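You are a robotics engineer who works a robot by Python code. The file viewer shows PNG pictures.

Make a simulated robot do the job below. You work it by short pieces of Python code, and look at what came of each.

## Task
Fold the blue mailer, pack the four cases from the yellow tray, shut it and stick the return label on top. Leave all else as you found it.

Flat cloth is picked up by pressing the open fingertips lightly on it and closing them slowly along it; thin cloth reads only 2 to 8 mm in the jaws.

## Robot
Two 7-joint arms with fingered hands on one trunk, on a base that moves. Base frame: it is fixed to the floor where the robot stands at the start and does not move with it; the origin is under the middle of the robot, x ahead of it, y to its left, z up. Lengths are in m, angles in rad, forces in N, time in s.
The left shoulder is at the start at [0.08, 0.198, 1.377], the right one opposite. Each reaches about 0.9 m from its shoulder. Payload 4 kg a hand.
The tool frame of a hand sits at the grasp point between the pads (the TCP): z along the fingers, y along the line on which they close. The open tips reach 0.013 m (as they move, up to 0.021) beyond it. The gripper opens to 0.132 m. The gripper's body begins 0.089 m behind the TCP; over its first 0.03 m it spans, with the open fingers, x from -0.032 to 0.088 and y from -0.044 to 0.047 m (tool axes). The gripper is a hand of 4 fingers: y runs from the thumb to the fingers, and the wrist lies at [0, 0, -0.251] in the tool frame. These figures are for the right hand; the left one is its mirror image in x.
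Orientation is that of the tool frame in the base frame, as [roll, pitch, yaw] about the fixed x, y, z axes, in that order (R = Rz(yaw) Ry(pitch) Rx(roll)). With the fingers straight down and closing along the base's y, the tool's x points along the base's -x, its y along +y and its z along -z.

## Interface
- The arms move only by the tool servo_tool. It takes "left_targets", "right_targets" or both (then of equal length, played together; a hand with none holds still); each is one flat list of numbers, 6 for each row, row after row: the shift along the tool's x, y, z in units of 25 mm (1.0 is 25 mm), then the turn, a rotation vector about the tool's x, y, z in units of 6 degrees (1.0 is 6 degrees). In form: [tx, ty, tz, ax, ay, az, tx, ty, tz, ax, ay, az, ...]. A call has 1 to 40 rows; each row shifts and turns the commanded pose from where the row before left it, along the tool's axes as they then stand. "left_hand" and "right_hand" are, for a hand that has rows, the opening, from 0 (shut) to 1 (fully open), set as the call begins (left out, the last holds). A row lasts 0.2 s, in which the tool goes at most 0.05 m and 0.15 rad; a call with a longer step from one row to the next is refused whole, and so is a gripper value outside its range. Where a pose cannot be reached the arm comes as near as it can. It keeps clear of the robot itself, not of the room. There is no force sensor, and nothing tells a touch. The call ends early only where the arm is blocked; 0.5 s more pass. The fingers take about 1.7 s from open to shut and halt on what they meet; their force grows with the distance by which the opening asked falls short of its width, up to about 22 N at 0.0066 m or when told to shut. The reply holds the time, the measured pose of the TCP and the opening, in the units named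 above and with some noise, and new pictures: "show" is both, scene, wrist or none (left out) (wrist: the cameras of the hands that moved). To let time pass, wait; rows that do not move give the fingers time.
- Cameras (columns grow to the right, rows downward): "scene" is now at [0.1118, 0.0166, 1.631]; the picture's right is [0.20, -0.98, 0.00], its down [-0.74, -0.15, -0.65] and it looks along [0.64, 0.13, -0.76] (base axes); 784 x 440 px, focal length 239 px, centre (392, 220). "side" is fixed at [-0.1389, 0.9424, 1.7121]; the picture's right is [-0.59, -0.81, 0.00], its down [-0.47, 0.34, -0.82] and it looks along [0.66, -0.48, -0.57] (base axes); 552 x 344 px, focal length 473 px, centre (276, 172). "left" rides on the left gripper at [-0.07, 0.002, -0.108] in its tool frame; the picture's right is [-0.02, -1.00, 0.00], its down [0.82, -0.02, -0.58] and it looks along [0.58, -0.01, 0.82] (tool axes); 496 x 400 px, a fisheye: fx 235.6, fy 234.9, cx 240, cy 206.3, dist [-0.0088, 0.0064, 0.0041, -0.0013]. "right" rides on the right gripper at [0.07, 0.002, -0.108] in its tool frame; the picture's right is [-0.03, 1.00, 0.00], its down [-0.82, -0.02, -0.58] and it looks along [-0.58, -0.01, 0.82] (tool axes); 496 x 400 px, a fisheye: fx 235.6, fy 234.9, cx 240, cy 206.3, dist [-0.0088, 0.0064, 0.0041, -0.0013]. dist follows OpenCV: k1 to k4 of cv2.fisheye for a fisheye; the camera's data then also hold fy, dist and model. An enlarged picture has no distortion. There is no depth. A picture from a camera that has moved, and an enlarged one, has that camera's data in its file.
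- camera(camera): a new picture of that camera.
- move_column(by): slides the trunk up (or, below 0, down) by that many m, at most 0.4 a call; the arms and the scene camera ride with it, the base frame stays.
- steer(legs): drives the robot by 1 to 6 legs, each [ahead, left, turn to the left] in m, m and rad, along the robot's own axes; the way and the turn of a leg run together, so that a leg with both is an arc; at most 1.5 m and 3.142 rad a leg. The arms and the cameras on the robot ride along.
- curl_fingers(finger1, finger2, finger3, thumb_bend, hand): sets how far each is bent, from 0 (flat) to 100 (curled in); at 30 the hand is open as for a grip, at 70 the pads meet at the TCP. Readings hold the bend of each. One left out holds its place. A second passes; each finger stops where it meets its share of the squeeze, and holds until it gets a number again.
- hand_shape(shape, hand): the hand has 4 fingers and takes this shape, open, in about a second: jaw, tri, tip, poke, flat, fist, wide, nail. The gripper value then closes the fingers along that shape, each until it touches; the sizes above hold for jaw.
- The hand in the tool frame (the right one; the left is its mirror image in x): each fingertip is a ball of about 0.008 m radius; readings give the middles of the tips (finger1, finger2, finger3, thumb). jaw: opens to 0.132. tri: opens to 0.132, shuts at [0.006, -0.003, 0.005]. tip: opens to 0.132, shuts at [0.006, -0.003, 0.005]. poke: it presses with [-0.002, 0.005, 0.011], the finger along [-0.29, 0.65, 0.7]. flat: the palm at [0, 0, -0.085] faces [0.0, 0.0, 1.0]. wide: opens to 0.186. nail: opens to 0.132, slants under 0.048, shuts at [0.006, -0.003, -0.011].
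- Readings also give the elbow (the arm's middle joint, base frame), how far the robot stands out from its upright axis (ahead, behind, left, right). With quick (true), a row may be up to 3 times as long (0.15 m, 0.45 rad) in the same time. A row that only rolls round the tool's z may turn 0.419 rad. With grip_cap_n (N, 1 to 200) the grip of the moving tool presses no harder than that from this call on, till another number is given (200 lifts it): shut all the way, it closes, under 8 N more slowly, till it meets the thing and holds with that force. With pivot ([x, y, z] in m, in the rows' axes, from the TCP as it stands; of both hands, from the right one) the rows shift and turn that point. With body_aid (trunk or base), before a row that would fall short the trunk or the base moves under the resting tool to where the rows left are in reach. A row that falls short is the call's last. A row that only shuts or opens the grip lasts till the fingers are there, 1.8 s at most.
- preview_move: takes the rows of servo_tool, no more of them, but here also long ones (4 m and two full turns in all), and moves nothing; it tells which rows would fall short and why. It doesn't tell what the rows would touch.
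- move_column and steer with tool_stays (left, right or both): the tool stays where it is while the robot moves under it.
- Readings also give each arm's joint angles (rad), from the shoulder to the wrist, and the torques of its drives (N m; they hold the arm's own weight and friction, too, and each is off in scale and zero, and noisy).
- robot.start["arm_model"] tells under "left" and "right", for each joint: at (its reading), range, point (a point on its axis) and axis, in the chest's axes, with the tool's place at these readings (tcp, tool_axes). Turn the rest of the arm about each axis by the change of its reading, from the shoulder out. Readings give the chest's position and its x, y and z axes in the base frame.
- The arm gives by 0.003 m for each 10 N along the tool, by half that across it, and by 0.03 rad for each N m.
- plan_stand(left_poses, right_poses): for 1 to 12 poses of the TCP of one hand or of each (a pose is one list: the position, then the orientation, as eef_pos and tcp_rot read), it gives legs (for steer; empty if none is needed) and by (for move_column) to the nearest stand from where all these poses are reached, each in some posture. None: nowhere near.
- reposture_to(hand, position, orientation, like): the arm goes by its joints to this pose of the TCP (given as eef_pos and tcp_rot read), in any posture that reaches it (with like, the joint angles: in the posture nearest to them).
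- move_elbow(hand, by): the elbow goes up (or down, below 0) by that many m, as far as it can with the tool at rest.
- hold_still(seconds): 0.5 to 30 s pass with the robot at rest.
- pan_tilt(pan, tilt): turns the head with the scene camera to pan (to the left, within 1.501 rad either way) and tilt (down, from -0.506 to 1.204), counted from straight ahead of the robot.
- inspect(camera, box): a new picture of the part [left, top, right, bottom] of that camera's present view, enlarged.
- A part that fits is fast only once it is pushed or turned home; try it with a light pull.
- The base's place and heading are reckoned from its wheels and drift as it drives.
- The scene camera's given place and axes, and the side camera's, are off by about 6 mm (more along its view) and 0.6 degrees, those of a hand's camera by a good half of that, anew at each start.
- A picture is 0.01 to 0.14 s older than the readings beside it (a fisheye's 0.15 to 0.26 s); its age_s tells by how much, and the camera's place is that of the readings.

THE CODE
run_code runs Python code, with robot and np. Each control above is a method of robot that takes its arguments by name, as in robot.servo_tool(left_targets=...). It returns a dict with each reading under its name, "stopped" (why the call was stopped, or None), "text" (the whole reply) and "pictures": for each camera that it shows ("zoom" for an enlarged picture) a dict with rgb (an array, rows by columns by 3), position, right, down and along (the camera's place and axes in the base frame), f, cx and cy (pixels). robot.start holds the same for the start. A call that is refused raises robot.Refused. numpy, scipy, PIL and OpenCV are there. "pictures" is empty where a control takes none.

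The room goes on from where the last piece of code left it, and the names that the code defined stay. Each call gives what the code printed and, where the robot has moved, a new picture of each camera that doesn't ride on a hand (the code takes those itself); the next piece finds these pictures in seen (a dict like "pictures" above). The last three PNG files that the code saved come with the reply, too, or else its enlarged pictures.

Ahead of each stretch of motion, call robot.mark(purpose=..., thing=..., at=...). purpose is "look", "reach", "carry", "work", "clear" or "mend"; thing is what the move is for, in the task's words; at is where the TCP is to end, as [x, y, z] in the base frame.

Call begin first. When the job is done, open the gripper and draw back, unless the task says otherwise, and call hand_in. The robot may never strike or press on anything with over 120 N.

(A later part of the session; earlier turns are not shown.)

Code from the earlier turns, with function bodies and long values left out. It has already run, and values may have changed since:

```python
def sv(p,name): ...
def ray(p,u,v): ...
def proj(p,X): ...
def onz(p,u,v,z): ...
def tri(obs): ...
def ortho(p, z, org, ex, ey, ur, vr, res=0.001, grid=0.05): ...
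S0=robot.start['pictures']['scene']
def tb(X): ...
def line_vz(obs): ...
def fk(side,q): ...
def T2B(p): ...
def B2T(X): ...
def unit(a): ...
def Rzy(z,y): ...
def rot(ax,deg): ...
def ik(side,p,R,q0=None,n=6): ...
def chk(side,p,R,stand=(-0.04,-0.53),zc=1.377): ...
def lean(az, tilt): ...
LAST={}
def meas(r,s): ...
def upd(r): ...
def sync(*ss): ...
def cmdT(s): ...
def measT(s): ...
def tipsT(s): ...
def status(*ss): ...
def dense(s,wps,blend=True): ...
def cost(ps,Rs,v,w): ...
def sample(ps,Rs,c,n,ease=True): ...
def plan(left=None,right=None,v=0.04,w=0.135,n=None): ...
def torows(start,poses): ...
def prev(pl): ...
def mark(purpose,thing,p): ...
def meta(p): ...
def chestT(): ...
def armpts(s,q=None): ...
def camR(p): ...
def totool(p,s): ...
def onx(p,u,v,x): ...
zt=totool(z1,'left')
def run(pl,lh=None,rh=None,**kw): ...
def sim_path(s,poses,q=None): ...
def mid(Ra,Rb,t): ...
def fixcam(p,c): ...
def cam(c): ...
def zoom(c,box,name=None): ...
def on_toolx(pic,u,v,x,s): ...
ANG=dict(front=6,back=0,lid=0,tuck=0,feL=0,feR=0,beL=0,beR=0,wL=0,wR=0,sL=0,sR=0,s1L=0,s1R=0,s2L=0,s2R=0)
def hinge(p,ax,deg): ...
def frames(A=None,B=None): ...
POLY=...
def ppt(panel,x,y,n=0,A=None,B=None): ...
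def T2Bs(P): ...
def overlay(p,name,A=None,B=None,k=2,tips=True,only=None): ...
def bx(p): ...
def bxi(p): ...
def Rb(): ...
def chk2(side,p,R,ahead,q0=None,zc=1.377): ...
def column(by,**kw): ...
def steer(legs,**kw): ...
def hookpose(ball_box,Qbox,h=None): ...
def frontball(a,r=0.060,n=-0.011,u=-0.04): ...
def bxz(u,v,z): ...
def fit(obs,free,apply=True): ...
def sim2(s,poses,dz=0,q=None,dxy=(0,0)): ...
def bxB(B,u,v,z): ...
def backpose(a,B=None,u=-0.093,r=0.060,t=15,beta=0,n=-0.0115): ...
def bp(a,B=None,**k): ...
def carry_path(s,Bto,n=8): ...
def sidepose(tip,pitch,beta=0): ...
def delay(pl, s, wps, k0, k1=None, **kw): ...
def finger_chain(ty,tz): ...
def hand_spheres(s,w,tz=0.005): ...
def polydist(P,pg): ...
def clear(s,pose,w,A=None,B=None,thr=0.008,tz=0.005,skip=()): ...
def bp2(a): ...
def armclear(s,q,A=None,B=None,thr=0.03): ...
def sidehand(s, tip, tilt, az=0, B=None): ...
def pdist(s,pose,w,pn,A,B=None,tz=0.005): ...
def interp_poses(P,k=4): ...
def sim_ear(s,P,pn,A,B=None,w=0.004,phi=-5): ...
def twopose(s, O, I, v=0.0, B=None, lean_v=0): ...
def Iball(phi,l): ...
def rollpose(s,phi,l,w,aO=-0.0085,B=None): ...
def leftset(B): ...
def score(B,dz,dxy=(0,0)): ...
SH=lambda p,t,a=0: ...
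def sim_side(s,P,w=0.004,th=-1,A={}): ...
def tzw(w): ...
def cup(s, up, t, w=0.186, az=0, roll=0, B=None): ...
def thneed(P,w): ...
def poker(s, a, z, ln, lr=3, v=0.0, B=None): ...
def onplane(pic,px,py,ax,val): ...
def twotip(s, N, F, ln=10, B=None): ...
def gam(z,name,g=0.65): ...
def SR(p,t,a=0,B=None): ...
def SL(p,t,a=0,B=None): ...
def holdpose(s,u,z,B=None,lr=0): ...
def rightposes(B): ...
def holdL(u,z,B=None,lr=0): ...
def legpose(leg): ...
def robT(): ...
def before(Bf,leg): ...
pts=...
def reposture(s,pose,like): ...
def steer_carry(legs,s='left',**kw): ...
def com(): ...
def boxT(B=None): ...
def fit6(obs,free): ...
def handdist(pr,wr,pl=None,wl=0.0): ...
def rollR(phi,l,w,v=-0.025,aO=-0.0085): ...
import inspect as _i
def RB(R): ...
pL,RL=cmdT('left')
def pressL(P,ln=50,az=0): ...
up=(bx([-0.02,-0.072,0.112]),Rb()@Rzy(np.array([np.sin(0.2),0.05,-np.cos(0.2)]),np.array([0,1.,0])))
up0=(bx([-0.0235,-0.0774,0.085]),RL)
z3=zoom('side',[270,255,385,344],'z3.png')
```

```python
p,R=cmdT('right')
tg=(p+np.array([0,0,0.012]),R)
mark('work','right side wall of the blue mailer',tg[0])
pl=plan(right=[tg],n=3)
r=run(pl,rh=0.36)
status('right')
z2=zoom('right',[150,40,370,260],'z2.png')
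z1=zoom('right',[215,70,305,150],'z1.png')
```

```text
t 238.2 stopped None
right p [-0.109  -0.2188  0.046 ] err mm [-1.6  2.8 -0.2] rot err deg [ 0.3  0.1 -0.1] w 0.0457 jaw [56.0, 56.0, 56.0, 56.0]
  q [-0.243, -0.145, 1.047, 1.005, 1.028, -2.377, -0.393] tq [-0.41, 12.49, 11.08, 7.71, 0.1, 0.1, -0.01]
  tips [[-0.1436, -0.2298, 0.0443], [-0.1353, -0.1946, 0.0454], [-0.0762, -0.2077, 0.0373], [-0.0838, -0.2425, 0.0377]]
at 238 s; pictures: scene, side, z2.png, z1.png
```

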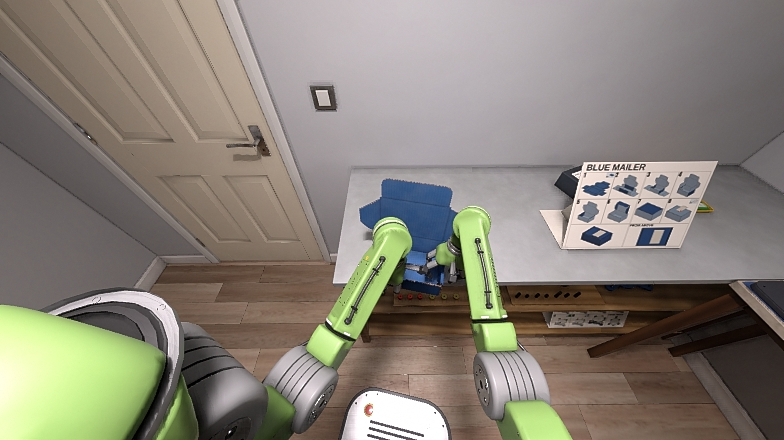

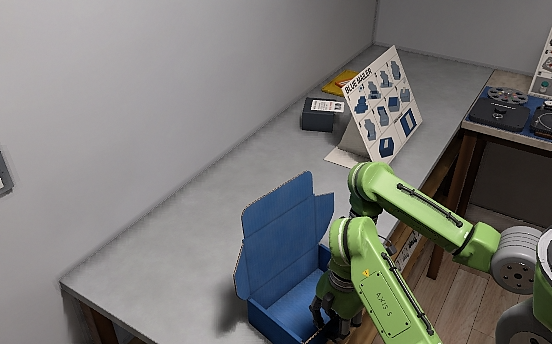

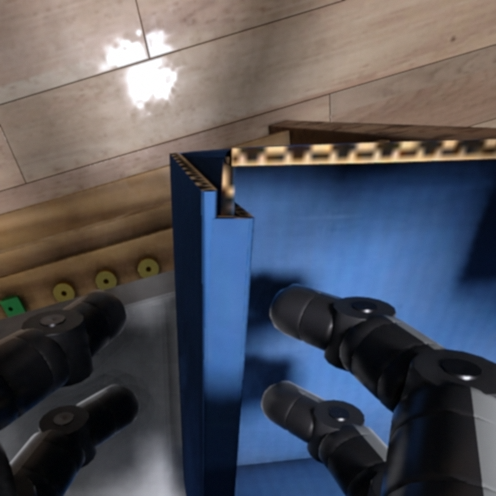

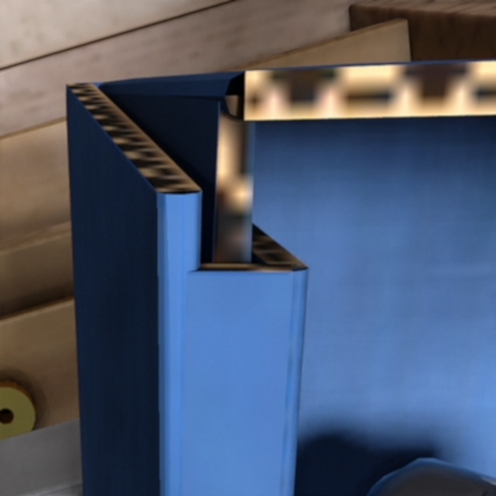

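```python
ANG['s1R']=88; ANG['s2R']=92
p,R=cmdT('right')
Rp=Rb()@Rzy(np.array([0,0,-1.]),np.array([-1.,0,0]))
print(np.round(Rp,3),np.round(R,3))
a=(bx([0.116,-0.006,0.085]),Rb()@Rzy(np.array([-0.05,0,-1.]),np.array([-1.,0,0])))
b=(bx([0.117,0.008,0.106]),Rp)
pl=plan(right=[a,b])
print(prev(pl)[:60],handdist(b,0.046,measT('left'),0.0),clear('right',b,0.046),clear('right',a,0.046))
```

```text
[[-0.207 -0.978  0.   ]
 [-0.978  0.207  0.   ]
 [ 0.     0.    -1.   ]] [[-0.207 -0.97  -0.13 ]
 [-0.978  0.205  0.027]
 [-0.     0.132 -0.991]]
every row is in reach
right fingertips at the last pose, as  (54, 'camera', 'camera') {} {}
at 238 s; pictures: scene, side
```

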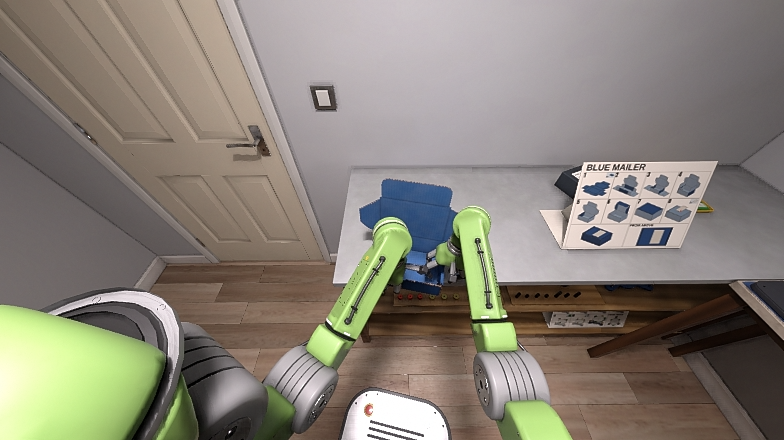

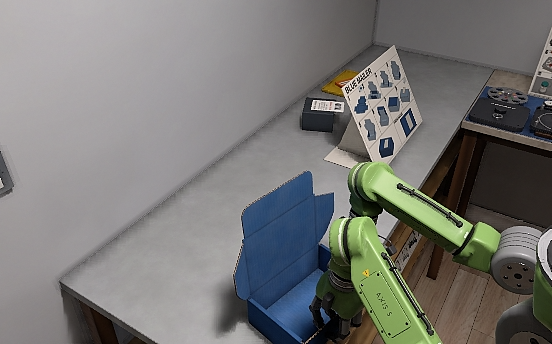

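```python
mark('work','right side wall of the blue mailer',bx([0.117,0.008,0.088]))
r=run(pl,rh=0.25)
c=(bx([0.117,0.008,0.101]),Rp)
r=run({'right':[c]*3},rh=0.0)
status('right')
print([np.round(bxi(t),4) for t in tipsT('right')])
z2=zoom('right',[150,60,370,280],'z2.png')
```

```text
t 240.3 stopped None
right p [-0.1008 -0.1926  0.1088] err mm [-1.1  2.  -0.2] rot err deg [ 0.4  0.  -0. ] w 0.0047 jaw [69.0, 68.0, 68.0, 68.0]
  q [-0.293, 0.005, 1.187, 0.784, 1.054, -2.587, -0.223] tq [-0.39, 13.67, 11.6, 7.76, -0.06, 0.01, -0.01]
  tips [[-0.1137, -0.2079, 0.1028], [-0.1077, -0.1739, 0.1041], [-0.0859, -0.1769, 0.1045], [-0.0955, -0.2129, 0.1032]]
[array([ 0.1059, -0.0079,  0.0948]), array([0.1049, 0.0266, 0.0961]), array([0.1268, 0.0282, 0.0965]), array([ 0.1248, -0.009 ,  0.0952])]
at 240 s; pictures: scene, side, z2.png
```

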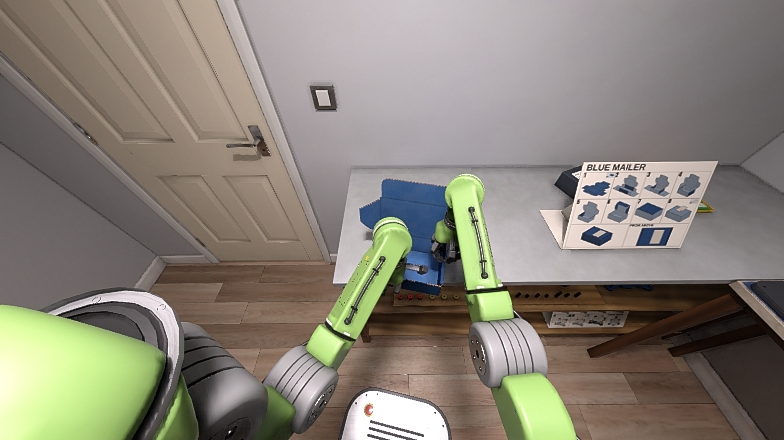

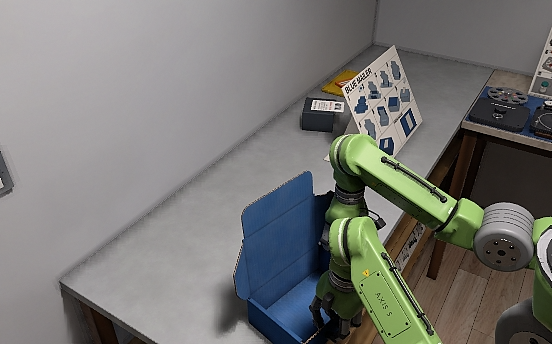

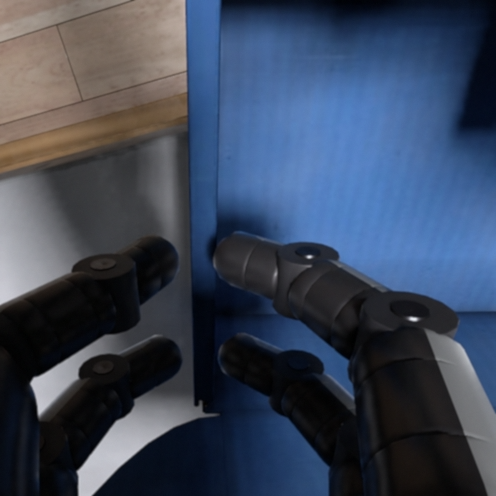

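```python
tq0=np.array(LAST['right_joint_torques']) if 'right_joint_torques' in LAST else None
print([k for k in LAST.keys()])
pl={'right':[(bx([0.119,0.007,z]),Rp) for z in (0.094,0.088,0.083,0.079,0.076)]}
r=run(pl)
status('right')
print([np.round(bxi(t),4) for t in tipsT('right')])
z2=zoom('right',[150,30,370,250],'z2.png')
```

```text
['stopped', 'text', 'time', 'left_eef_pos', 'left_tcp_rot', 'left_grip_width', 'left_shape', 'left_bend', 'left_fingertips', 'left_joint angles', 'left_joint torques', 'left_elbow', 'right_eef_pos', 'right_tcp_rot', 'right_grip_width', 'right_shape', 'right_bend', 'right_fingertips', 'right_joint angles', 'right_joint torques', 'right_elbow', 'trunk travel left (down, up)', 'robot x, y, heading', 'stands out', 'chest position', 'chest axes', 'head pan, tilt', 'arm_model', "left joints allow a turn about the tool's z of", "right joints allow a turn about the tool's z of", 'stopped in row 4 (right hand)', 'stopped in row 1 (left hand)', 'stopped in row 13 (left hand)']
t 241.6 stopped None
right p [-0.1021 -0.1939  0.0959] err mm [-4.2  2.1 11.9] rot err deg [ 0.8  0.3 -0. ] w 0.0002 jaw [72.0, 72.0, 71.0, 70.0]
  q [-0.29, 0.007, 1.133, 0.817, 1.014, -2.532, -0.271] tq [0.62, 4.4, 1.11, 0.66, -0.61, -0.19, 0.02]
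  tips [[-0.1088, -0.2105, 0.0921], [-0.102, -0.1745, 0.0921], [-0.0933, -0.1774, 0.0923], [-0.1008, -0.2123, 0.0898]]
[array([ 0.1113, -0.0094,  0.0841]), array([0.1106, 0.0272, 0.0841]), array([0.1197, 0.0261, 0.0843]), array([ 0.1195, -0.0095,  0.0818])]
at 242 s; pictures: scene, side, z2.png
```

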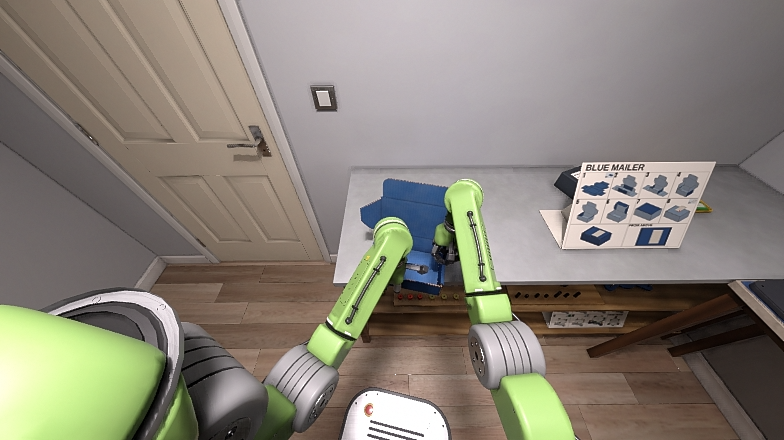

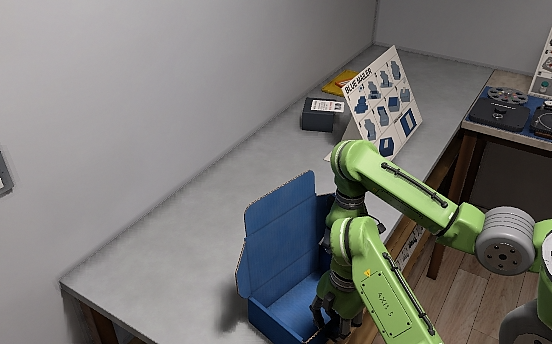

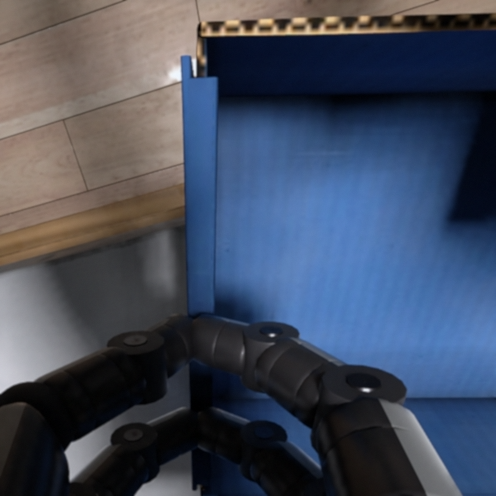

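```python
print(LAST['stands out'],LAST['trunk travel left (down, up)'],LAST['robot x, y, heading'],robT())
z1=zoom('side',[290,55,382,135],'z1.png')
z2=zoom('scene',[660,160,784,240],'z2.png')
import os
print(sorted(os.listdir('.')))
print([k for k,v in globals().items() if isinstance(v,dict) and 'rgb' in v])
```

```text
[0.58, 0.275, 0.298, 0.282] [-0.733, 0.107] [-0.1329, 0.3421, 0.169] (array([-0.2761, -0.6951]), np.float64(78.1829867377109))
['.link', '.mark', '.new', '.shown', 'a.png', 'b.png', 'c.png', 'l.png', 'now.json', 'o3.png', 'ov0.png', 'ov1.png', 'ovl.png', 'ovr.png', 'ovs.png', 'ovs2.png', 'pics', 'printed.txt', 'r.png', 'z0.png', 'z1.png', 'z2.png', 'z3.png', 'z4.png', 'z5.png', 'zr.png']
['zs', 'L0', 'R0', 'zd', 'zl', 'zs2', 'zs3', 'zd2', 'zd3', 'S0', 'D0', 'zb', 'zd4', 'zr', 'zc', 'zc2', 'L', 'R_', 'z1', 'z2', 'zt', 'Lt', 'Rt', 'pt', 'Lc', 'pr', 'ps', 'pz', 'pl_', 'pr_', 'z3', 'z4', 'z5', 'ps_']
at 242 s; pictures: z1.png, z2.png
```

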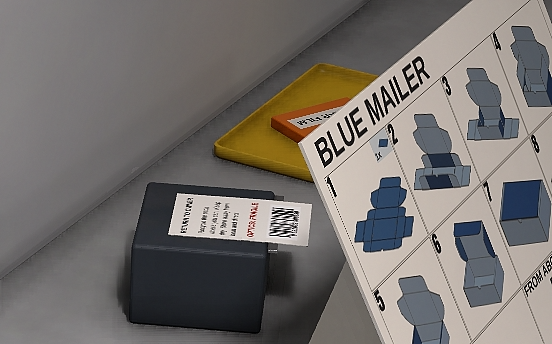

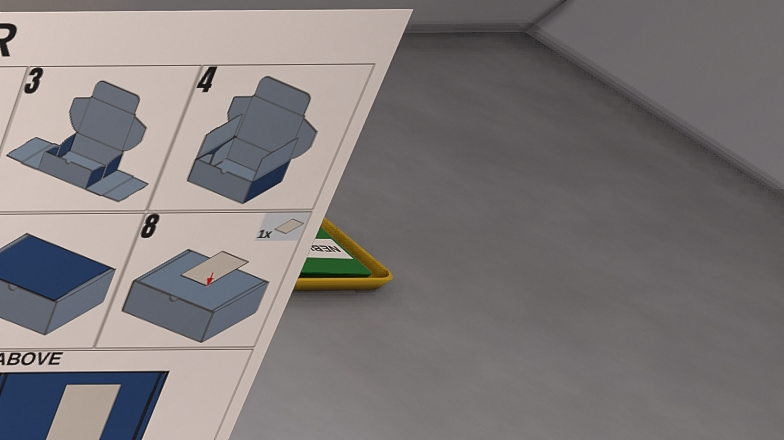

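```python
from PIL import Image
Image.fromarray(zt['rgb']).save('a.png')
Image.fromarray(S0['rgb']).save('b.png')
print(os.listdir('pics')[:10],len(os.listdir('pics')))
for (x,y,z) in [(270,120,0.028),(346,98,0.028),(300,143,0.028),(271,131,0.01),(215,143,0.02),(321,64,0.02),(315,180,0.005)]:
    try: print((x,y),onz(z1,x,y,z))
    except Exception as e: print(e)
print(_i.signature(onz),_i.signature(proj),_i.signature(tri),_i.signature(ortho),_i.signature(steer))
```

```text
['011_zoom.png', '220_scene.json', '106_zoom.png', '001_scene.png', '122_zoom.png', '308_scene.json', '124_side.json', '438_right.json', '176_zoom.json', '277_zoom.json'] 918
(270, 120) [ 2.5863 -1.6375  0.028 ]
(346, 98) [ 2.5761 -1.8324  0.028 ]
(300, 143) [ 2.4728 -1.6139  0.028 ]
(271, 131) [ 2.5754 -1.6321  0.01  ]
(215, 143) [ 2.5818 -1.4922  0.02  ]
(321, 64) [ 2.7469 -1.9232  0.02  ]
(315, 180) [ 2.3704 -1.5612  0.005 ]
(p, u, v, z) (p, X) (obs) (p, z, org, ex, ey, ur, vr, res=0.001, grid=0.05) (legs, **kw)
at 242 s; pictures: a.png, b.png
```

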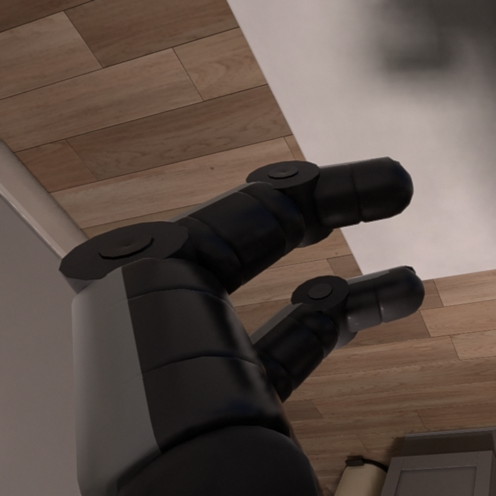

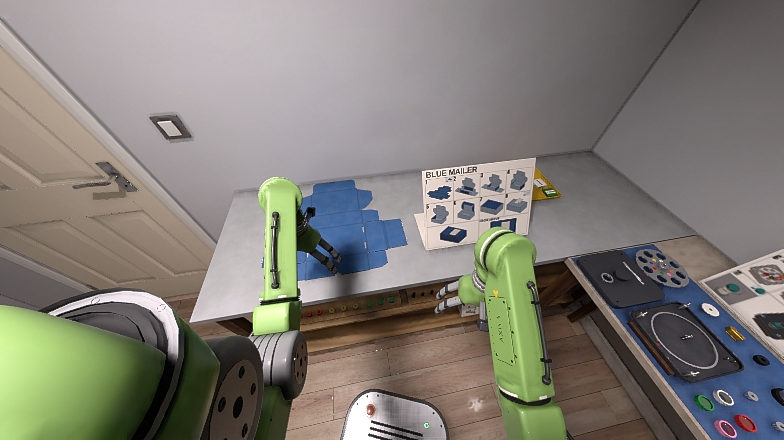

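```python
def onzT(p,x,y,z): return B2T(onz(p,x,y,z+0.855))
def projT(p,X): return proj(p,T2B(np.array(X,float)))
for (x,y,z) in [(270,120,0.028),(346,98,0.028),(300,143,0.028),(271,131,0.01),(215,143,0.02),(321,64,0.02),(315,180,0.005)]:
    print((x,y),onzT(z1,x,y,z))
am=robot.start['arm_model']['right']
print(am)
print(LAST['chest position'],LAST['chest axes'])
```

```text
(270, 120) [0.8367 0.3021 0.028 ]
(346, 98) [0.9241 0.2623 0.028 ]
(300, 143) [0.8054 0.2544 0.028 ]
(271, 131) [0.8504 0.3066 0.01  ]
(215, 143) [0.7771 0.3302 0.02  ]
(321, 64) [1.0054 0.3281 0.02  ]
(315, 180) [0.785  0.2267 0.005 ]
{'at': [-0.24731, -0.89117, 1.63363, 1.31842, 1.84691, 2.86007, 0.5236], 'range': [[-1.8675, 1.8675], [-1.15192, 2.16421], [-0.45379, 1.65806], [0.03491, 2.56563], [-2.86234, 2.86234], [-2.86234, 2.86234], [-3.00197, 3.00197]], 'point': [[0.0783, -0.198, 0.1002], [0.0784, -0.198, 0.0002], [-0.0481, -0.2299, -0.1055], [0.0878, -0.1956, -0.2048], [0.1878, -0.1703, -0.1905], [0.3652, -0.1256, -0.0926], [0.3653, -0.1255, -0.1626]], 'axis': [[0.0011, 0.0003, -1.0], [0.2449, -0.9696, 0.0], [0.2449, -0.9696, 0.0], [0.2449, -0.9696, 0.0], [0.8549, 0.2159, 0.4717], [0.7508, 0.4332, -0.4987], [0.0017, 0.0005, -1.0]], 'slides': [False, False, False, False, False, False, False], 'tcp': [0.3656, -0.1254, -0.344], 'tool_axes': [[-1.0, 0.0001, -0.0016], [0.0001, 1.0, 0.0005], [0.0017, 0.0005, -1.0]]}
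[-0.1338, 0.3369, 1.3254] [[0.9862, 0.1653, 0.0008], [-0.1653, 0.9862, -0.0003], [-0.0009, 0.0001, 1.0]]
at 242 s; pictures: none, as the robot has not moved
```

```python
from scipy.spatial.transform import Rotation as Rot
RT=np.array([T2B(np.eye(3)[i])-T2B(np.zeros(3)) for i in range(3)]).T
def poseB(pose):
    p,R=pose
    return list(map(float,T2B(p)))+list(map(float,Rot.from_matrix(RT@R).as_euler('xyz')))
print(poseB(measT('right')),LAST['right_eef_pos'],LAST['right_tcp_rot'])
def legs_end(legs):
    (u,v),h=robT(); h=np.radians(h); P=np.array([u,v])
    for a,l,t in legs:
        if abs(t)<1e-6: d=np.array([a,l])
        else:
            s,c=np.sin(t)/t,(1-np.cos(t))/t
            d=np.array([s*a-c*l,c*a+s*l])
        P=P+np.array([[np.cos(h),-np.sin(h)],[np.sin(h),np.cos(h)]])@d; h+=t
    return np.round(P,3),round(np.degrees(h),1)
for L in (0,15,30,45):
    s,c=np.sin(np.radians(L)),np.cos(np.radians(L))
    z=np.array([0.35*s,0.937*s,-c])
    R=Rzy(z,np.array([-1.,0,0]))
    for P in ([0.96,0.28,0.02],[0.96,0.14,0.02]):
        r=robot.plan_stand(right_poses=[poseB((np.array(P),R))])
        print(L,P,r['text'][:300],legs_end(r['legs']) if r.get('legs') is not None else None)
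```

```text
[0.3972, 0.3639, 0.9509, 3.134, 0.01200000000000001, -2.975] [0.3972, 0.3639, 0.9509] [3.134, 0.012, -2.975]
0 [0.96, 0.28, 0.02] legs: None
by: None None
0 [0.96, 0.14, 0.02] legs: [[0.375, -0.825, 0.0], [0.0, 0.0, 0.524]]
by: -0.2 (array([ 0.608, -0.497]), np.float64(108.2))
15 [0.96, 0.28, 0.02] legs: [[0.375, -0.825, 0.0], [0.0, 0.0, 0.524]]
by: -0.2 (array([ 0.608, -0.497]), np.float64(108.2))
15 [0.96, 0.14, 0.02] legs: [[0.375, -0.825, 0.0], [0.0, 0.0, 0.262]]
by: -0.1 (array([ 0.608, -0.497]), np.float64(93.2))
30 [0.96, 0.28, 0.02] legs: [[0.375, -0.825, 0.0], [0.0, 0.0, 0.524]]
by: -0.2 (array([ 0.608, -0.497]), np.float64(108.2))
30 [0.96, 0.14, 0.02] legs: [[0.375, -0.825, 0.0]]
by: -0.1 (array([ 0.608, -0.497]), np.float64(78.2))
45 [0.96, 0.28, 0.02] legs: [[0.375, -0.825, 0.0], [0.0, 0.0, 0.524]]
by: -0.1 (array([ 0.608, -0.497]), np.float64(108.2))
45 [0.96, 0.14, 0.02] legs: [[0.375, -0.825, 0.0]]
by: 0.0 (array([ 0.608, -0.497]), np.float64(78.2))
at 242 s; pictures: scene, side
```

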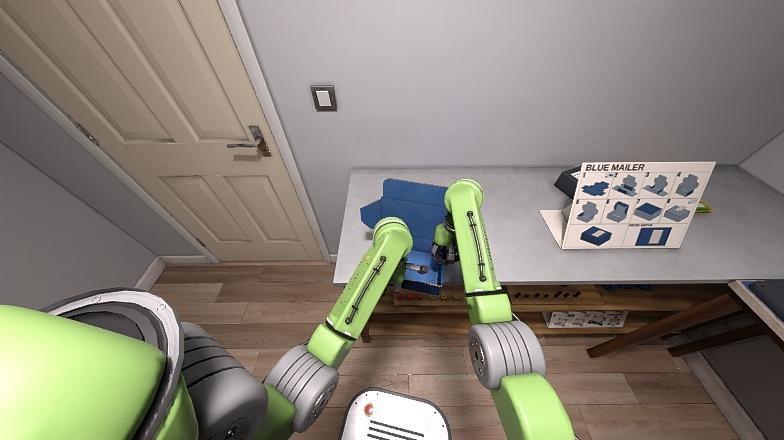

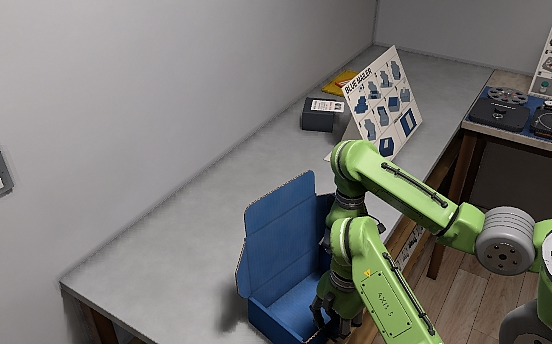

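```python
zf=zoom('scene',[470,255,784,431],'z1.png'); gam(zf,'z1.png')
zg=zoom('side',[380,100,552,300],'z2.png'); gam(zg,'z2.png')
zh=zoom('scene',[310,370,480,440],'z3.png')
```

```text
at 242 s; pictures: z1.png, z2.png, z3.png
```

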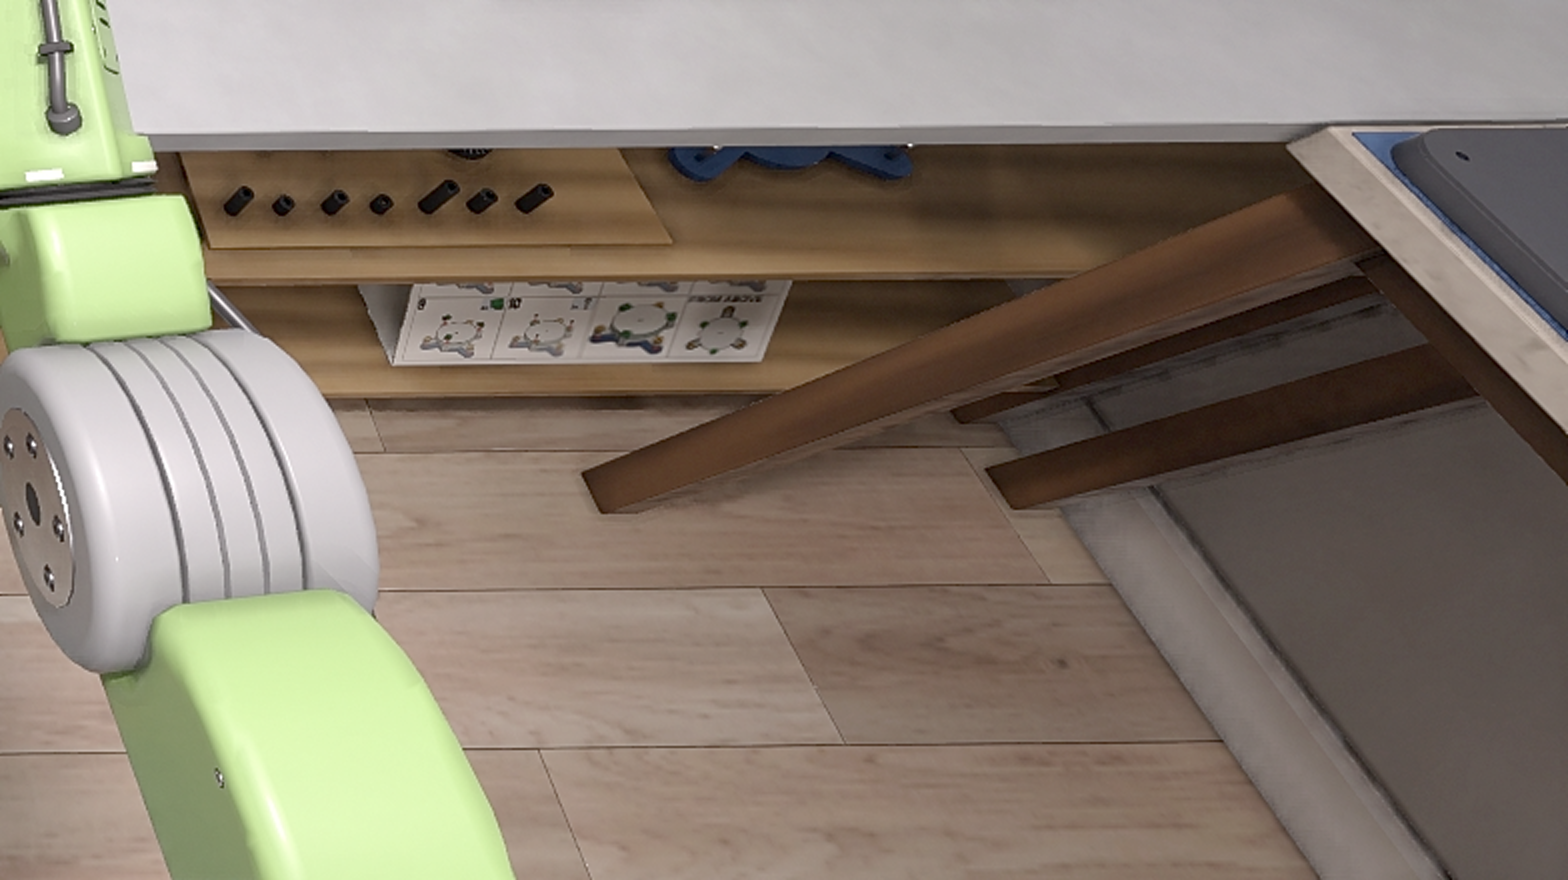

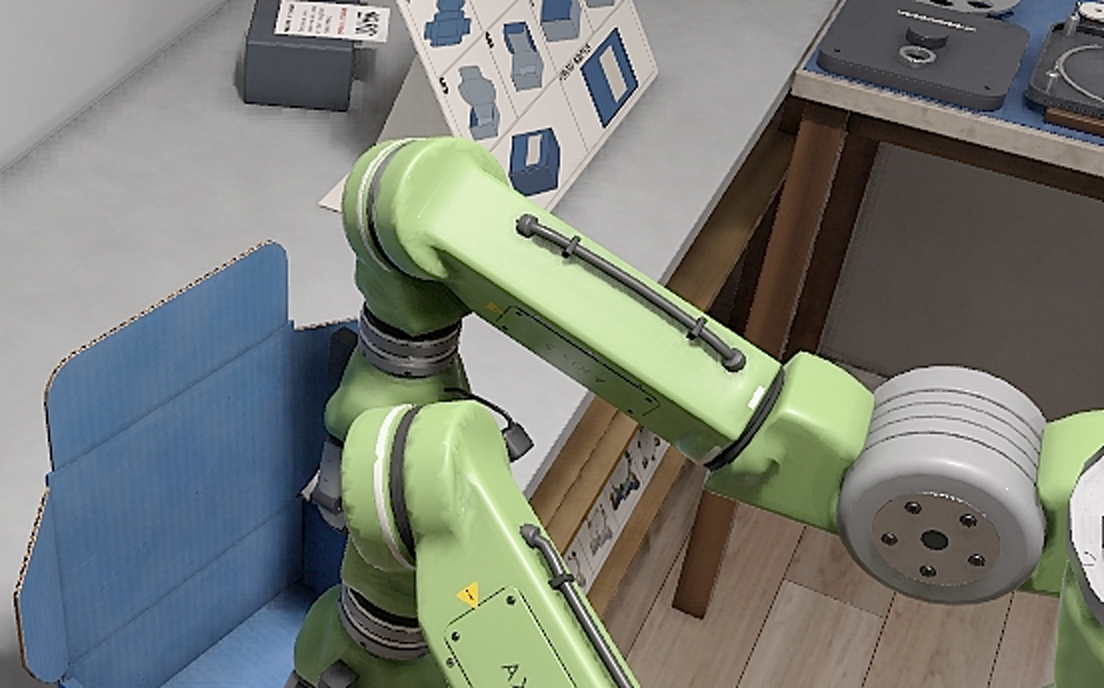

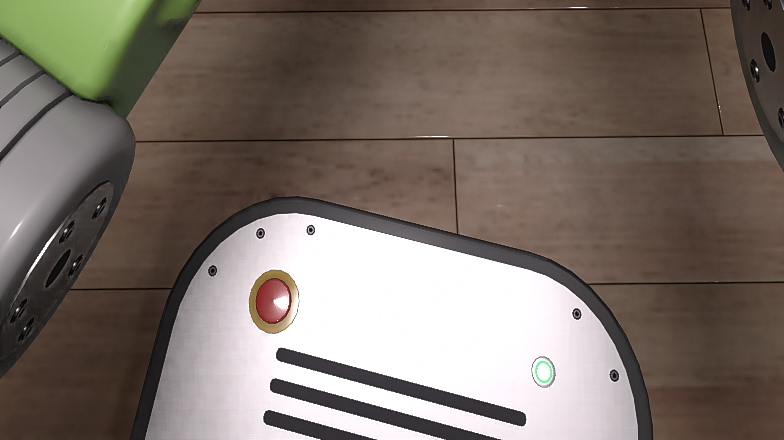

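```python
for nm,(x,y) in dict(leg_bl=(583,473),leg_fl=(603,513),leg_fr=(638,513),leg2=(987,468),mainleg=(960,422)).items():
    print(nm,B2T(onz(zf,x/2,y/2,0.0)))
for nm,(x,y) in dict(leg_bl=(672,607),leg_fl=(703,617)).items():
    print('side',nm,B2T(onz(zg,x/2,y/2,0.0)))
print('corner',tri([(zf,1330/2,126/2),(zg,797/2,70/2)]))
print(B2T(tri([(zf,1330/2,126/2),(zg,797/2,70/2)])[0]) if isinstance(tri([(zf,1330/2,126/2),(zg,797/2,70/2)]),tuple) else '')
for z in (0.1,0.15,0.2,0.25): print('low shelf edge',z,B2T(onz(zf,500/2,393/2,z)))
for z in (0.4,0.45,0.5,0.55): print('up shelf edge',z,B2T(onz(zf,500/2,279/2,z)))
(u,v),h=robT(); hh=np.radians(h)
for z in (0.2,0.3):
  for (x,y) in [(130,440),(160,310),(200,245),(250,208),(300,197),(420,225),(545,257),(600,295),(640,370),(652,430)]:
    P=B2T(onz(zh,x,y,z))[:2]-[u,v]
    print(z,(x,y),np.round([P@[np.cos(hh),np.sin(hh)],P@[-np.sin(hh),np.cos(hh)]],3))
```

```text
leg_bl [ 0.8979 -0.2504 -0.855 ]
leg_fl [ 0.8983 -0.2925 -0.855 ]
leg_fr [ 0.9392 -0.293  -0.855 ]
leg2 [ 1.3835 -0.2507 -0.855 ]
mainleg [ 1.3894 -0.2    -0.855 ]
side leg_bl [ 0.8732 -0.2408 -0.855 ]
side leg_fl [ 0.8784 -0.2828 -0.855 ]
corner (array([ 0.7616, -0.6135,  0.8113]), [np.float64(0.0011264107966973424), np.float64(0.0011264107966974736)])
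[ 0.9409 -0.213  -0.0437]
low shelf edge 0.1 [ 0.7734 -0.1874 -0.755 ]
low shelf edge 0.15 [ 0.7383 -0.2009 -0.705 ]
low shelf edge 0.2 [ 0.7032 -0.2144 -0.655 ]
low shelf edge 0.25 [ 0.6681 -0.2279 -0.605 ]
up shelf edge 0.4 [ 0.6153 -0.1638 -0.455 ]
up shelf edge 0.45 [ 0.578  -0.1817 -0.405 ]
up shelf edge 0.5 [ 0.5407 -0.1997 -0.355 ]
up shelf edge 0.55 [ 0.5033 -0.2176 -0.305 ]
0.2 (130, 440) [0.025 0.228]
0.2 (160, 310) [0.119 0.231]
0.2 (200, 245) [0.176 0.208]
0.2 (250, 208) [0.215 0.166]
0.2 (300, 197) [0.234 0.118]
0.2 (420, 225) [ 0.235 -0.007]
0.2 (545, 257) [ 0.233 -0.134]
0.2 (600, 295) [ 0.214 -0.19 ]
0.2 (640, 370) [ 0.165 -0.231]
0.2 (652, 430) [ 0.124 -0.244]
0.3 (130, 440) [0.031 0.212]
0.3 (160, 310) [0.119 0.215]
0.3 (200, 245) [0.171 0.193]
0.3 (250, 208) [0.207 0.155]
0.3 (300, 197) [0.225 0.111]
0.3 (420, 225) [ 0.226 -0.006]
0.3 (545, 257) [ 0.224 -0.124]
0.3 (600, 295) [ 0.206 -0.175]
0.3 (640, 370) [ 0.161 -0.213]
0.3 (652, 430) [ 0.123 -0.225]
at 242 s; pictures: none, as the robot has not moved
```

```python
print(np.round(np.array(armpts('right')),3))
print(B2T(np.array(LAST['chest position'])), LAST['right_elbow'], B2T(np.array(LAST['right_elbow'])))
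print(POLY['wL'],POLY['tuck'],POLY['lid'],POLY['front'])
def chestT():
    return B2T(np.array(LAST['chest position'])), RT.T@np.array(LAST['chest axes']).T
def stand(u,v,h,z):
    return np.array([u,v,z]), rot([0,0,1],h)
def chain(side,q,ch=None):
    am=robot.start['arm_model'][side]
    if ch is None: ch=chestT()
    R=ch[1].copy(); t=ch[0].copy()
    pts=[];axs=[]
    for i in range(7):
        P=np.array(am['point'][i]);a=np.array(am['axis'][i]);a=a/np.linalg.norm(a)
        pts.append(R@P+t);axs.append(R@a)
        Ri=Rot.from_rotvec(a*(q[i]-am['at'][i])).as_matrix()
        t=t+R@(P-Ri@P); R=R@Ri
    return np.array(pts),np.array(axs),R@np.array(am['tcp'])+t,R@np.array(am['tool_axes']).T
pts,axs,p,R=chain('right',LAST['right_joint angles'])
print(np.round(pts,3),p,measT('right')[0],np.round(R-measT('right')[1],3))
```

```text
Traceback (most recent call last):
  File "code175", line 2, in <module>
    print(np.round(np.array(armpts('right')),3))
                   ~~~~~~~~^^^^^^^^^^^^^^^^^
ValueError: setting an array element with a sequence. The requested array has an inhomogeneous shape after 1 dimensions. The detected shape was (2,) + inhomogeneous part.
at 242 s; pictures: none, as the robot has not moved
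```

```python
print(B2T(np.array(LAST['chest position'])), LAST['right_elbow'], B2T(np.array(LAST['right_elbow'])))
print(POLY['wL'],POLY['tuck'],POLY['lid'],POLY['front'])
def chestT():
    return B2T(np.array(LAST['chest position'])), RT.T@np.array(LAST['chest axes']).T
def stand(u,v,h,z):
    return np.array([u,v,z]), rot([0,0,1],h)
def chain(side,q,ch=None):
    am=robot.start['arm_model'][side]
    if ch is None: ch=chestT()
    R=ch[1].copy(); t=ch[0].copy()
    pts=[];axs=[]
    for i in range(7):
        P=np.array(am['point'][i]);a=np.array(am['axis'][i]);a=a/np.linalg.norm(a)
        pts.append(R@P+t);axs.append(R@a)
        Ri=Rot.from_rotvec(a*(q[i]-am['at'][i])).as_matrix()
        t=t+R@(P-Ri@P); R=R@Ri
    return np.array(pts),np.array(axs),R@np.array(am['tcp'])+t,R@np.array(am['tool_axes']).T
pts,axs,p,R=chain('right',LAST['right_joint angles'])
print(np.round(pts,3),p,measT('right')[0],np.round(R-measT('right')[1],3))
print(armpts('right'))
```

```text
[-0.2716 -0.6978  0.4704] [0.1295, 0.2303, 1.1216] [-0.0759 -0.4919  0.2666]
[(-0.1055, 0.153), (-0.125, 0.16), (-0.143, 0.174), (-0.171, 0.215), (-0.171, 0.268), (-0.1055, 0.29000000000000004)] [(-0.101, 0.297), (-0.101, 0.349), (-0.095, 0.362), (-0.082, 0.367), (0.082, 0.367), (0.095, 0.362), (0.101, 0.349), (0.101, 0.297)] [(-0.1055, 0.151), (-0.1055, 0.297), (0.1055, 0.297), (0.1055, 0.151)] [(-0.113, -0.075), (-0.113, -0.1505), (-0.011, -0.1505), (0, -0.13949999999999999), (0.011, -0.1505), (0.113, -0.1505), (0.113, -0.075)]
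[[-0.062 -0.662  0.571]
 [-0.062 -0.662  0.471]
 [-0.062 -0.661  0.303]
 [-0.075 -0.494  0.266]
 [-0.084 -0.39   0.269]
 [-0.099 -0.198  0.348]
 [-0.1   -0.197  0.278]] [-0.1005 -0.1948  0.0965] [-0.1021 -0.1939  0.0959] [[ 0.001 -0.    -0.   ]
 [-0.    -0.001  0.001]
 [-0.001  0.     0.   ]]
(array([[-0.0617, -0.6624,  0.5707],
       [-0.0616, -0.6623,  0.4707],
       [-0.0617, -0.6607,  0.3028],
       [-0.0752, -0.4936,  0.2656],
       [-0.0836, -0.3899,  0.2692],
       [-0.0992, -0.1985,  0.3478],
       [-0.0996, -0.1974,  0.2778]]), array([-0.1005, -0.1948,  0.0965]))
at 242 s; pictures: none, as the robot has not moved
```

```python
from scipy.optimize import least_squares
def ikc(side,pose,q0,ch=None,wreg=0.01,marg=0.05):
    am=robot.start['arm_model'][side]; rg=np.array(am['range'])
    lo,hi=rg[:,0]+marg,rg[:,1]-marg
    q0=np.clip(np.array(q0,float),lo+1e-4,hi-1e-4)
    def f(q):
        _,_,p,R=chain(side,q,ch)
        return np.r_[(p-pose[0])*10,Rot.from_matrix(R@pose[1].T).as_rotvec()*2,wreg*(q-q0)]
    s=least_squares(f,q0,bounds=(lo,hi))
    r=f(s.x)
    return s.x,np.linalg.norm(r[:3])/10,np.degrees(np.linalg.norm(r[3:6])/2)
def minlean(P,ch,side='right'):
    pts,_,_,_=chain(side,LAST[side+'_joint angles'],ch)
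    d=np.array(P)-pts[1]; dh=np.linalg.norm(d[:2])
    for L in range(0,60):
        w=np.array([dh-0.251*np.sin(np.radians(L)),d[2]+0.251*np.cos(np.radians(L))])
        if np.linalg.norm(w)<=0.635: return L
for st in [(0.6,-0.5,105),(0.58,-0.51,105),(0.6,-0.5,115),(0.56,-0.52,100)]:
  for z in (0.47,0.37,0.27):
    ch=stand(*st,z)
    print(st,z,[minlean(P,ch) for P in ([0.97,0.28,0.02],[0.86,0.28,0.02],[0.97,0.14,0.02],[0.14,-0.125,0.02],[0.23,-0.105,0.02],[0.10,-0.125,0.02])])
ch=stand(0.6,-0.5,105,0.30)
L=np.radians(12)
for yaw in (0,90,180,270):
    R=Rzy(np.array([0.3*np.sin(L),0.95*np.sin(L),-np.cos(L)]),rot([0,0,1],yaw)@np.array([-1.,0,0]))
    for q0 in ([0.5,1.2,0.3,0.3,1,-2,0],[0.5,1.2,0.3,0.3,-1,2,0]):
        q,e,a=ikc('right',(np.array([0.97,0.28,0.02]),R),q0,ch)
        print(yaw,np.round(q,2),round(e,4),round(a,1))
```

```text
(0.6, -0.5, 105) 0.47 [20, 14, 0, 19, 1, 30]
(0.6, -0.5, 105) 0.37 [14, 8, 0, 12, 0, 22]
(0.6, -0.5, 105) 0.27 [11, 6, 0, 10, 0, 19]
(0.58, -0.51, 105) 0.47 [25, 17, 0, 15, 0, 25]
(0.58, -0.51, 105) 0.37 [17, 11, 0, 9, 0, 18]
(0.58, -0.51, 105) 0.27 [15, 9, 0, 7, 0, 16]
(0.6, -0.5, 115) 0.47 [15, 8, 0, 10, 0, 20]
(0.6, -0.5, 115) 0.37 [9, 2, 0, 5, 0, 14]
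(0.6, -0.5, 115) 0.27 [7, 1, 0, 3, 0, 11]
(0.56, -0.52, 100) 0.47 [34, 25, 0, 15, 0, 26]
(0.56, -0.52, 100) 0.37 [24, 17, 0, 9, 0, 18]
(0.56, -0.52, 100) 0.27 [22, 15, 0, 7, 0, 16]
0 [ 0.56  1.16  0.15  0.5   0.64 -1.97 -1.22] 0.0 0.0
0 [ 0.79  0.74  0.75  0.08 -2.81  1.38  0.45] 0.0362 38.7
90 [ 0.56  1.19  0.06  0.59  0.66 -2.   -2.78] 0.0 0.0
90 [ 0.79  0.75  0.75  0.08 -2.81  1.38 -1.13] 0.0364 38.7
180 [ 0.56  1.18  0.39  0.08  0.54 -1.75  1.82] 0.0 0.0
180 [ 0.76  1.65 -0.4   0.08 -2.81  1.24 -2.72] 0.0458 32.3
270 [ 0.56  1.14  0.27  0.35  0.61 -1.9   0.31] 0.0 0.0
270 [ 0.76  1.65 -0.4   0.08 -2.81  1.24  1.98] 0.0458 32.3
at 242 s; pictures: none, as the robot has not moved
```

```python
(u0,v0),h0=robT()
def rob2T(a,l,st):
    h=np.radians(st[2]); return np.array([st[0]+a*np.cos(h)-l*np.sin(h),st[1]+a*np.sin(h)+l*np.cos(h)])
st0=(u0,v0,h0); stF=(0.6,-0.5,110)
a,l=0.078+0.43*np.cos(np.radians(40)),-0.198-0.43*np.sin(np.radians(40))
print(rob2T(a,l,st0),rob2T(a,l,stF))
Rt=rot([0,0,1],h0-110)@Rzy(np.array([0,0,-1.]),np.array([-1.,0,0]))
tr=(np.r_[rob2T(a,l,st0),0.34],Rt)
w0=(bx([0.121,0.0,0.115]),Rp)
w1=(bx([0.20,-0.04,0.19]),mid(Rp,Rt,0.3))
pl=plan(right=[w0,w1,tr],v=0.048)
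print(prev(pl)[:40],len(pl['right']))
q=LAST['right_joint angles']
for P in pl['right']:
    q,e,an=ikc('right',P,q); 
    print(np.round(P[0],3),np.round(q,2),round(e,4),clear('right',P,0.03))
```

```text
[ 0.2717 -0.3935] [0.9065 0.0451]
right hand would fall short: row 4, 5, 6 12
[-0.098 -0.201  0.109] [-0.29 -0.01  1.21  0.78  1.06 -2.59 -0.23] 0.0 {}
[-0.078 -0.219  0.144] [-0.25 -0.11  1.43  0.7   1.15 -2.71 -0.14] 0.0 {}
[-0.051 -0.241  0.174] [-0.18 -0.22  1.61  0.67  1.25 -2.81 -0.07] 0.0032 {}
[-0.021 -0.262  0.201] [-0.11 -0.35  1.61  0.9   1.25 -2.81 -0.1 ] 0.0218 {}
[ 0.018 -0.279  0.22 ] [-0.   -0.44  1.61  1.05  1.25 -2.81 -0.18] 0.0296 {}
[ 0.056 -0.297  0.238] [ 0.1  -0.5   1.61  1.16  1.25 -2.81 -0.25] 0.0357 {}
[ 0.095 -0.314  0.256] [ 0.21 -0.52  1.61  1.23  1.25 -2.81 -0.33] 0.0411 {}
[ 0.134 -0.332  0.275] [ 0.33 -0.5   1.61  1.26  1.25 -2.81 -0.41] 0.0463 {}
[ 0.173 -0.349  0.293] [ 0.43 -0.45  1.61  1.23  1.25 -2.81 -0.49] 0.0516 {}
[ 0.212 -0.366  0.312] [ 0.54 -0.34  1.61  1.14  1.25 -2.81 -0.56] 0.0577 {}
[ 0.25  -0.384  0.33 ] [ 0.63 -0.14  1.61  0.91  1.25 -2.81 -0.63] 0.0679 {}
[ 0.272 -0.393  0.34 ] [ 0.68  0.44  1.61  0.08  1.25 -2.81 -0.66] 0.0807 {}
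at 242 s; pictures: scene, side
```

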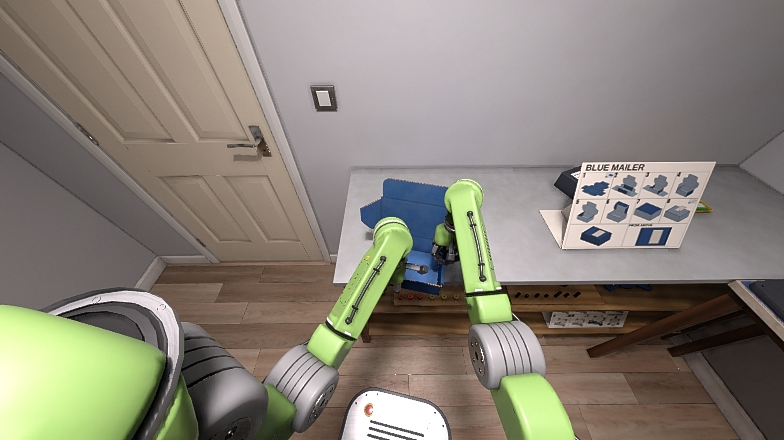

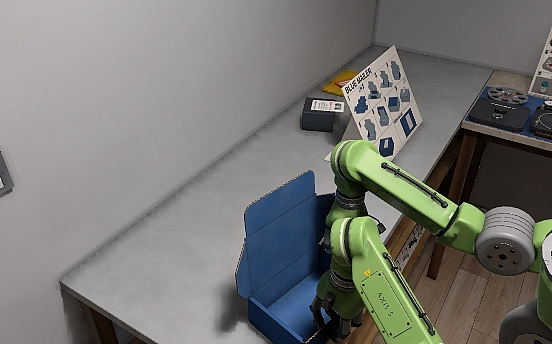

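```python
def radial(side,ch,az,r,z,L,roll=0):
    pts,_,_,_=chain(side,LAST[side+'_joint angles'],ch)
    d=np.array([np.cos(np.radians(az)),np.sin(np.radians(az)),0])
    zt_=d*np.sin(np.radians(L))+np.array([0,0,-np.cos(np.radians(L))])
    y=rot([0,0,1],roll)@np.array([-d[1],d[0],0])
    return (np.r_[pts[0][:2]+r*d[:2],z],Rzy(zt_,y))
for cz in (0.47,0.40):
  ch=stand(u0,v0,h0,cz)
  for r in (0.5,0.55,0.6,0.65):
    out=[]
    for L in (0,10,20,30,40,50):
        q,e,an=ikc('right',radial('right',ch,h0-35,r,0.35,L),[0.6,0.3,1.2,0.6,1.0,-2.4,-0.3],ch,marg=0.1)
        out.append((L,round(e*1000),np.round(q[[1,2,5]],2).tolist()) if e<0.003 else (L,'x'))
    print(cz,r,out)
```

```text
0.47 0.5 [(0, 'x'), (10, 'x'), (20, 'x'), (30, 0, [0.01, 1.56, -2.69]), (40, 0, [-0.09, 1.4, -2.5]), (50, 0, [-0.15, 1.22, -2.27])]
0.47 0.55 [(0, 'x'), (10, 0, [0.67, 1.36, -2.76]), (20, 0, [0.43, 1.42, -2.67]), (30, 0, [0.24, 1.38, -2.53]), (40, 0, [0.1, 1.3, -2.35]), (50, 0, [-0.02, 1.2, -2.12])]
0.47 0.6 [(0, 0, [1.25, 0.62, -2.71]), (10, 0, [0.93, 0.95, -2.65]), (20, 0, [0.68, 1.1, -2.54]), (30, 0, [0.47, 1.17, -2.39]), (40, 0, [0.29, 1.18, -2.2]), (50, 0, [0.13, 1.15, -1.98])]
0.47 0.65 [(0, 'x'), (10, 0, [1.28, 0.46, -2.42]), (20, 0, [0.95, 0.79, -2.35]), (30, 0, [0.7, 0.95, -2.22]), (40, 0, [0.49, 1.04, -2.04]), (50, 0, [0.31, 1.07, -1.84])]
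0.4 0.5 [(0, 'x'), (10, 'x'), (20, 'x'), (30, 'x'), (40, 0, [0.08, 1.56, -2.7]), (50, 0, [-0.02, 1.41, -2.47])]
0.4 0.55 [(0, 'x'), (10, 'x'), (20, 0, [0.68, 1.46, -2.76]), (30, 0, [0.44, 1.48, -2.66]), (40, 0, [0.27, 1.42, -2.51]), (50, 0, [0.14, 1.32, -2.31])]
0.4 0.6 [(0, 'x'), (10, 0, [1.19, 0.87, -2.72]), (20, 0, [0.91, 1.09, -2.65]), (30, 0, [0.67, 1.19, -2.52]), (40, 0, [0.47, 1.23, -2.35]), (50, 0, [0.3, 1.22, -2.15])]
0.4 0.65 [(0, 'x'), (10, 0, [1.59, 0.21, -2.47]), (20, 0, [1.18, 0.7, -2.45]), (30, 0, [0.91, 0.92, -2.34]), (40, 0, [0.68, 1.04, -2.18]), (50, 0, [0.48, 1.1, -1.99])]
at 242 s; pictures: none, as the robot has not moved
```

```python
ch=chestT()
w0=(bx([0.121,0.002,0.118]),Rp)
wps=[w0]+[radial('right',ch,*a) for a in [(82,0.485,0.17,8,-4),(66,0.52,0.24,16,0),(52,0.555,0.305,22,0),(40,0.58,0.355,25,0)]]
pl=plan(right=wps,v=0.048)
print(prev(pl)[:40],len(pl['right']))
q=LAST['right_joint angles']
for P in pl['right']:
    q,e,an=ikc('right',P,q); 
    print(np.round(P[0],3),np.round(q,2),round(e,4),clear('right',P,0.03,thr=0.02))
```

```text
every row is in reach
right fingertips a 14
[-0.097 -0.199  0.109] [-0.29 -0.    1.2   0.77  1.06 -2.59 -0.23] 0.0 {'sR': ('cam+tip', 18), 's2R': ('cam+tip', 12)}
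[-0.071 -0.197  0.137] [-0.23 -0.02  1.28  0.77  1.1  -2.65 -0.24] 0.0 {}
[-0.03  -0.189  0.155] [-0.15 -0.02  1.28  0.83  1.1  -2.65 -0.32] 0.0 {}
[ 0.011 -0.182  0.173] [-0.06  0.01  1.26  0.87  1.11 -2.65 -0.4 ] 0.0 {}
[ 0.052 -0.184  0.193] [ 0.02  0.02  1.28  0.88  1.11 -2.66 -0.41] 0.0 {}
[ 0.093 -0.185  0.213] [ 0.1   0.06  1.29  0.88  1.11 -2.67 -0.43] 0.0 {}
[ 0.134 -0.187  0.232] [ 0.18  0.11  1.27  0.88  1.11 -2.66 -0.45] 0.0 {}
[ 0.174 -0.194  0.252] [ 0.26  0.16  1.27  0.87  1.11 -2.66 -0.46] 0.0 {}
[ 0.214 -0.206  0.272] [ 0.33  0.2   1.27  0.85  1.11 -2.66 -0.46] 0.0 {}
[ 0.253 -0.217  0.292] [ 0.41  0.27  1.25  0.83  1.1  -2.65 -0.47] 0.0 {}
[ 0.292 -0.232  0.311] [ 0.48  0.34  1.23  0.81  1.09 -2.64 -0.48] 0.0 {}
[ 0.327 -0.255  0.328] [ 0.55  0.39  1.22  0.79  1.09 -2.64 -0.48] 0.0 {}
[ 0.363 -0.277  0.345] [ 0.63  0.46  1.19  0.76  1.09 -2.63 -0.48] 0.0 {}
[ 0.383 -0.29   0.355] [ 0.66  0.51  1.17  0.74  1.08 -2.62 -0.49] 0.0 {}
at 242 s; pictures: scene, side
```

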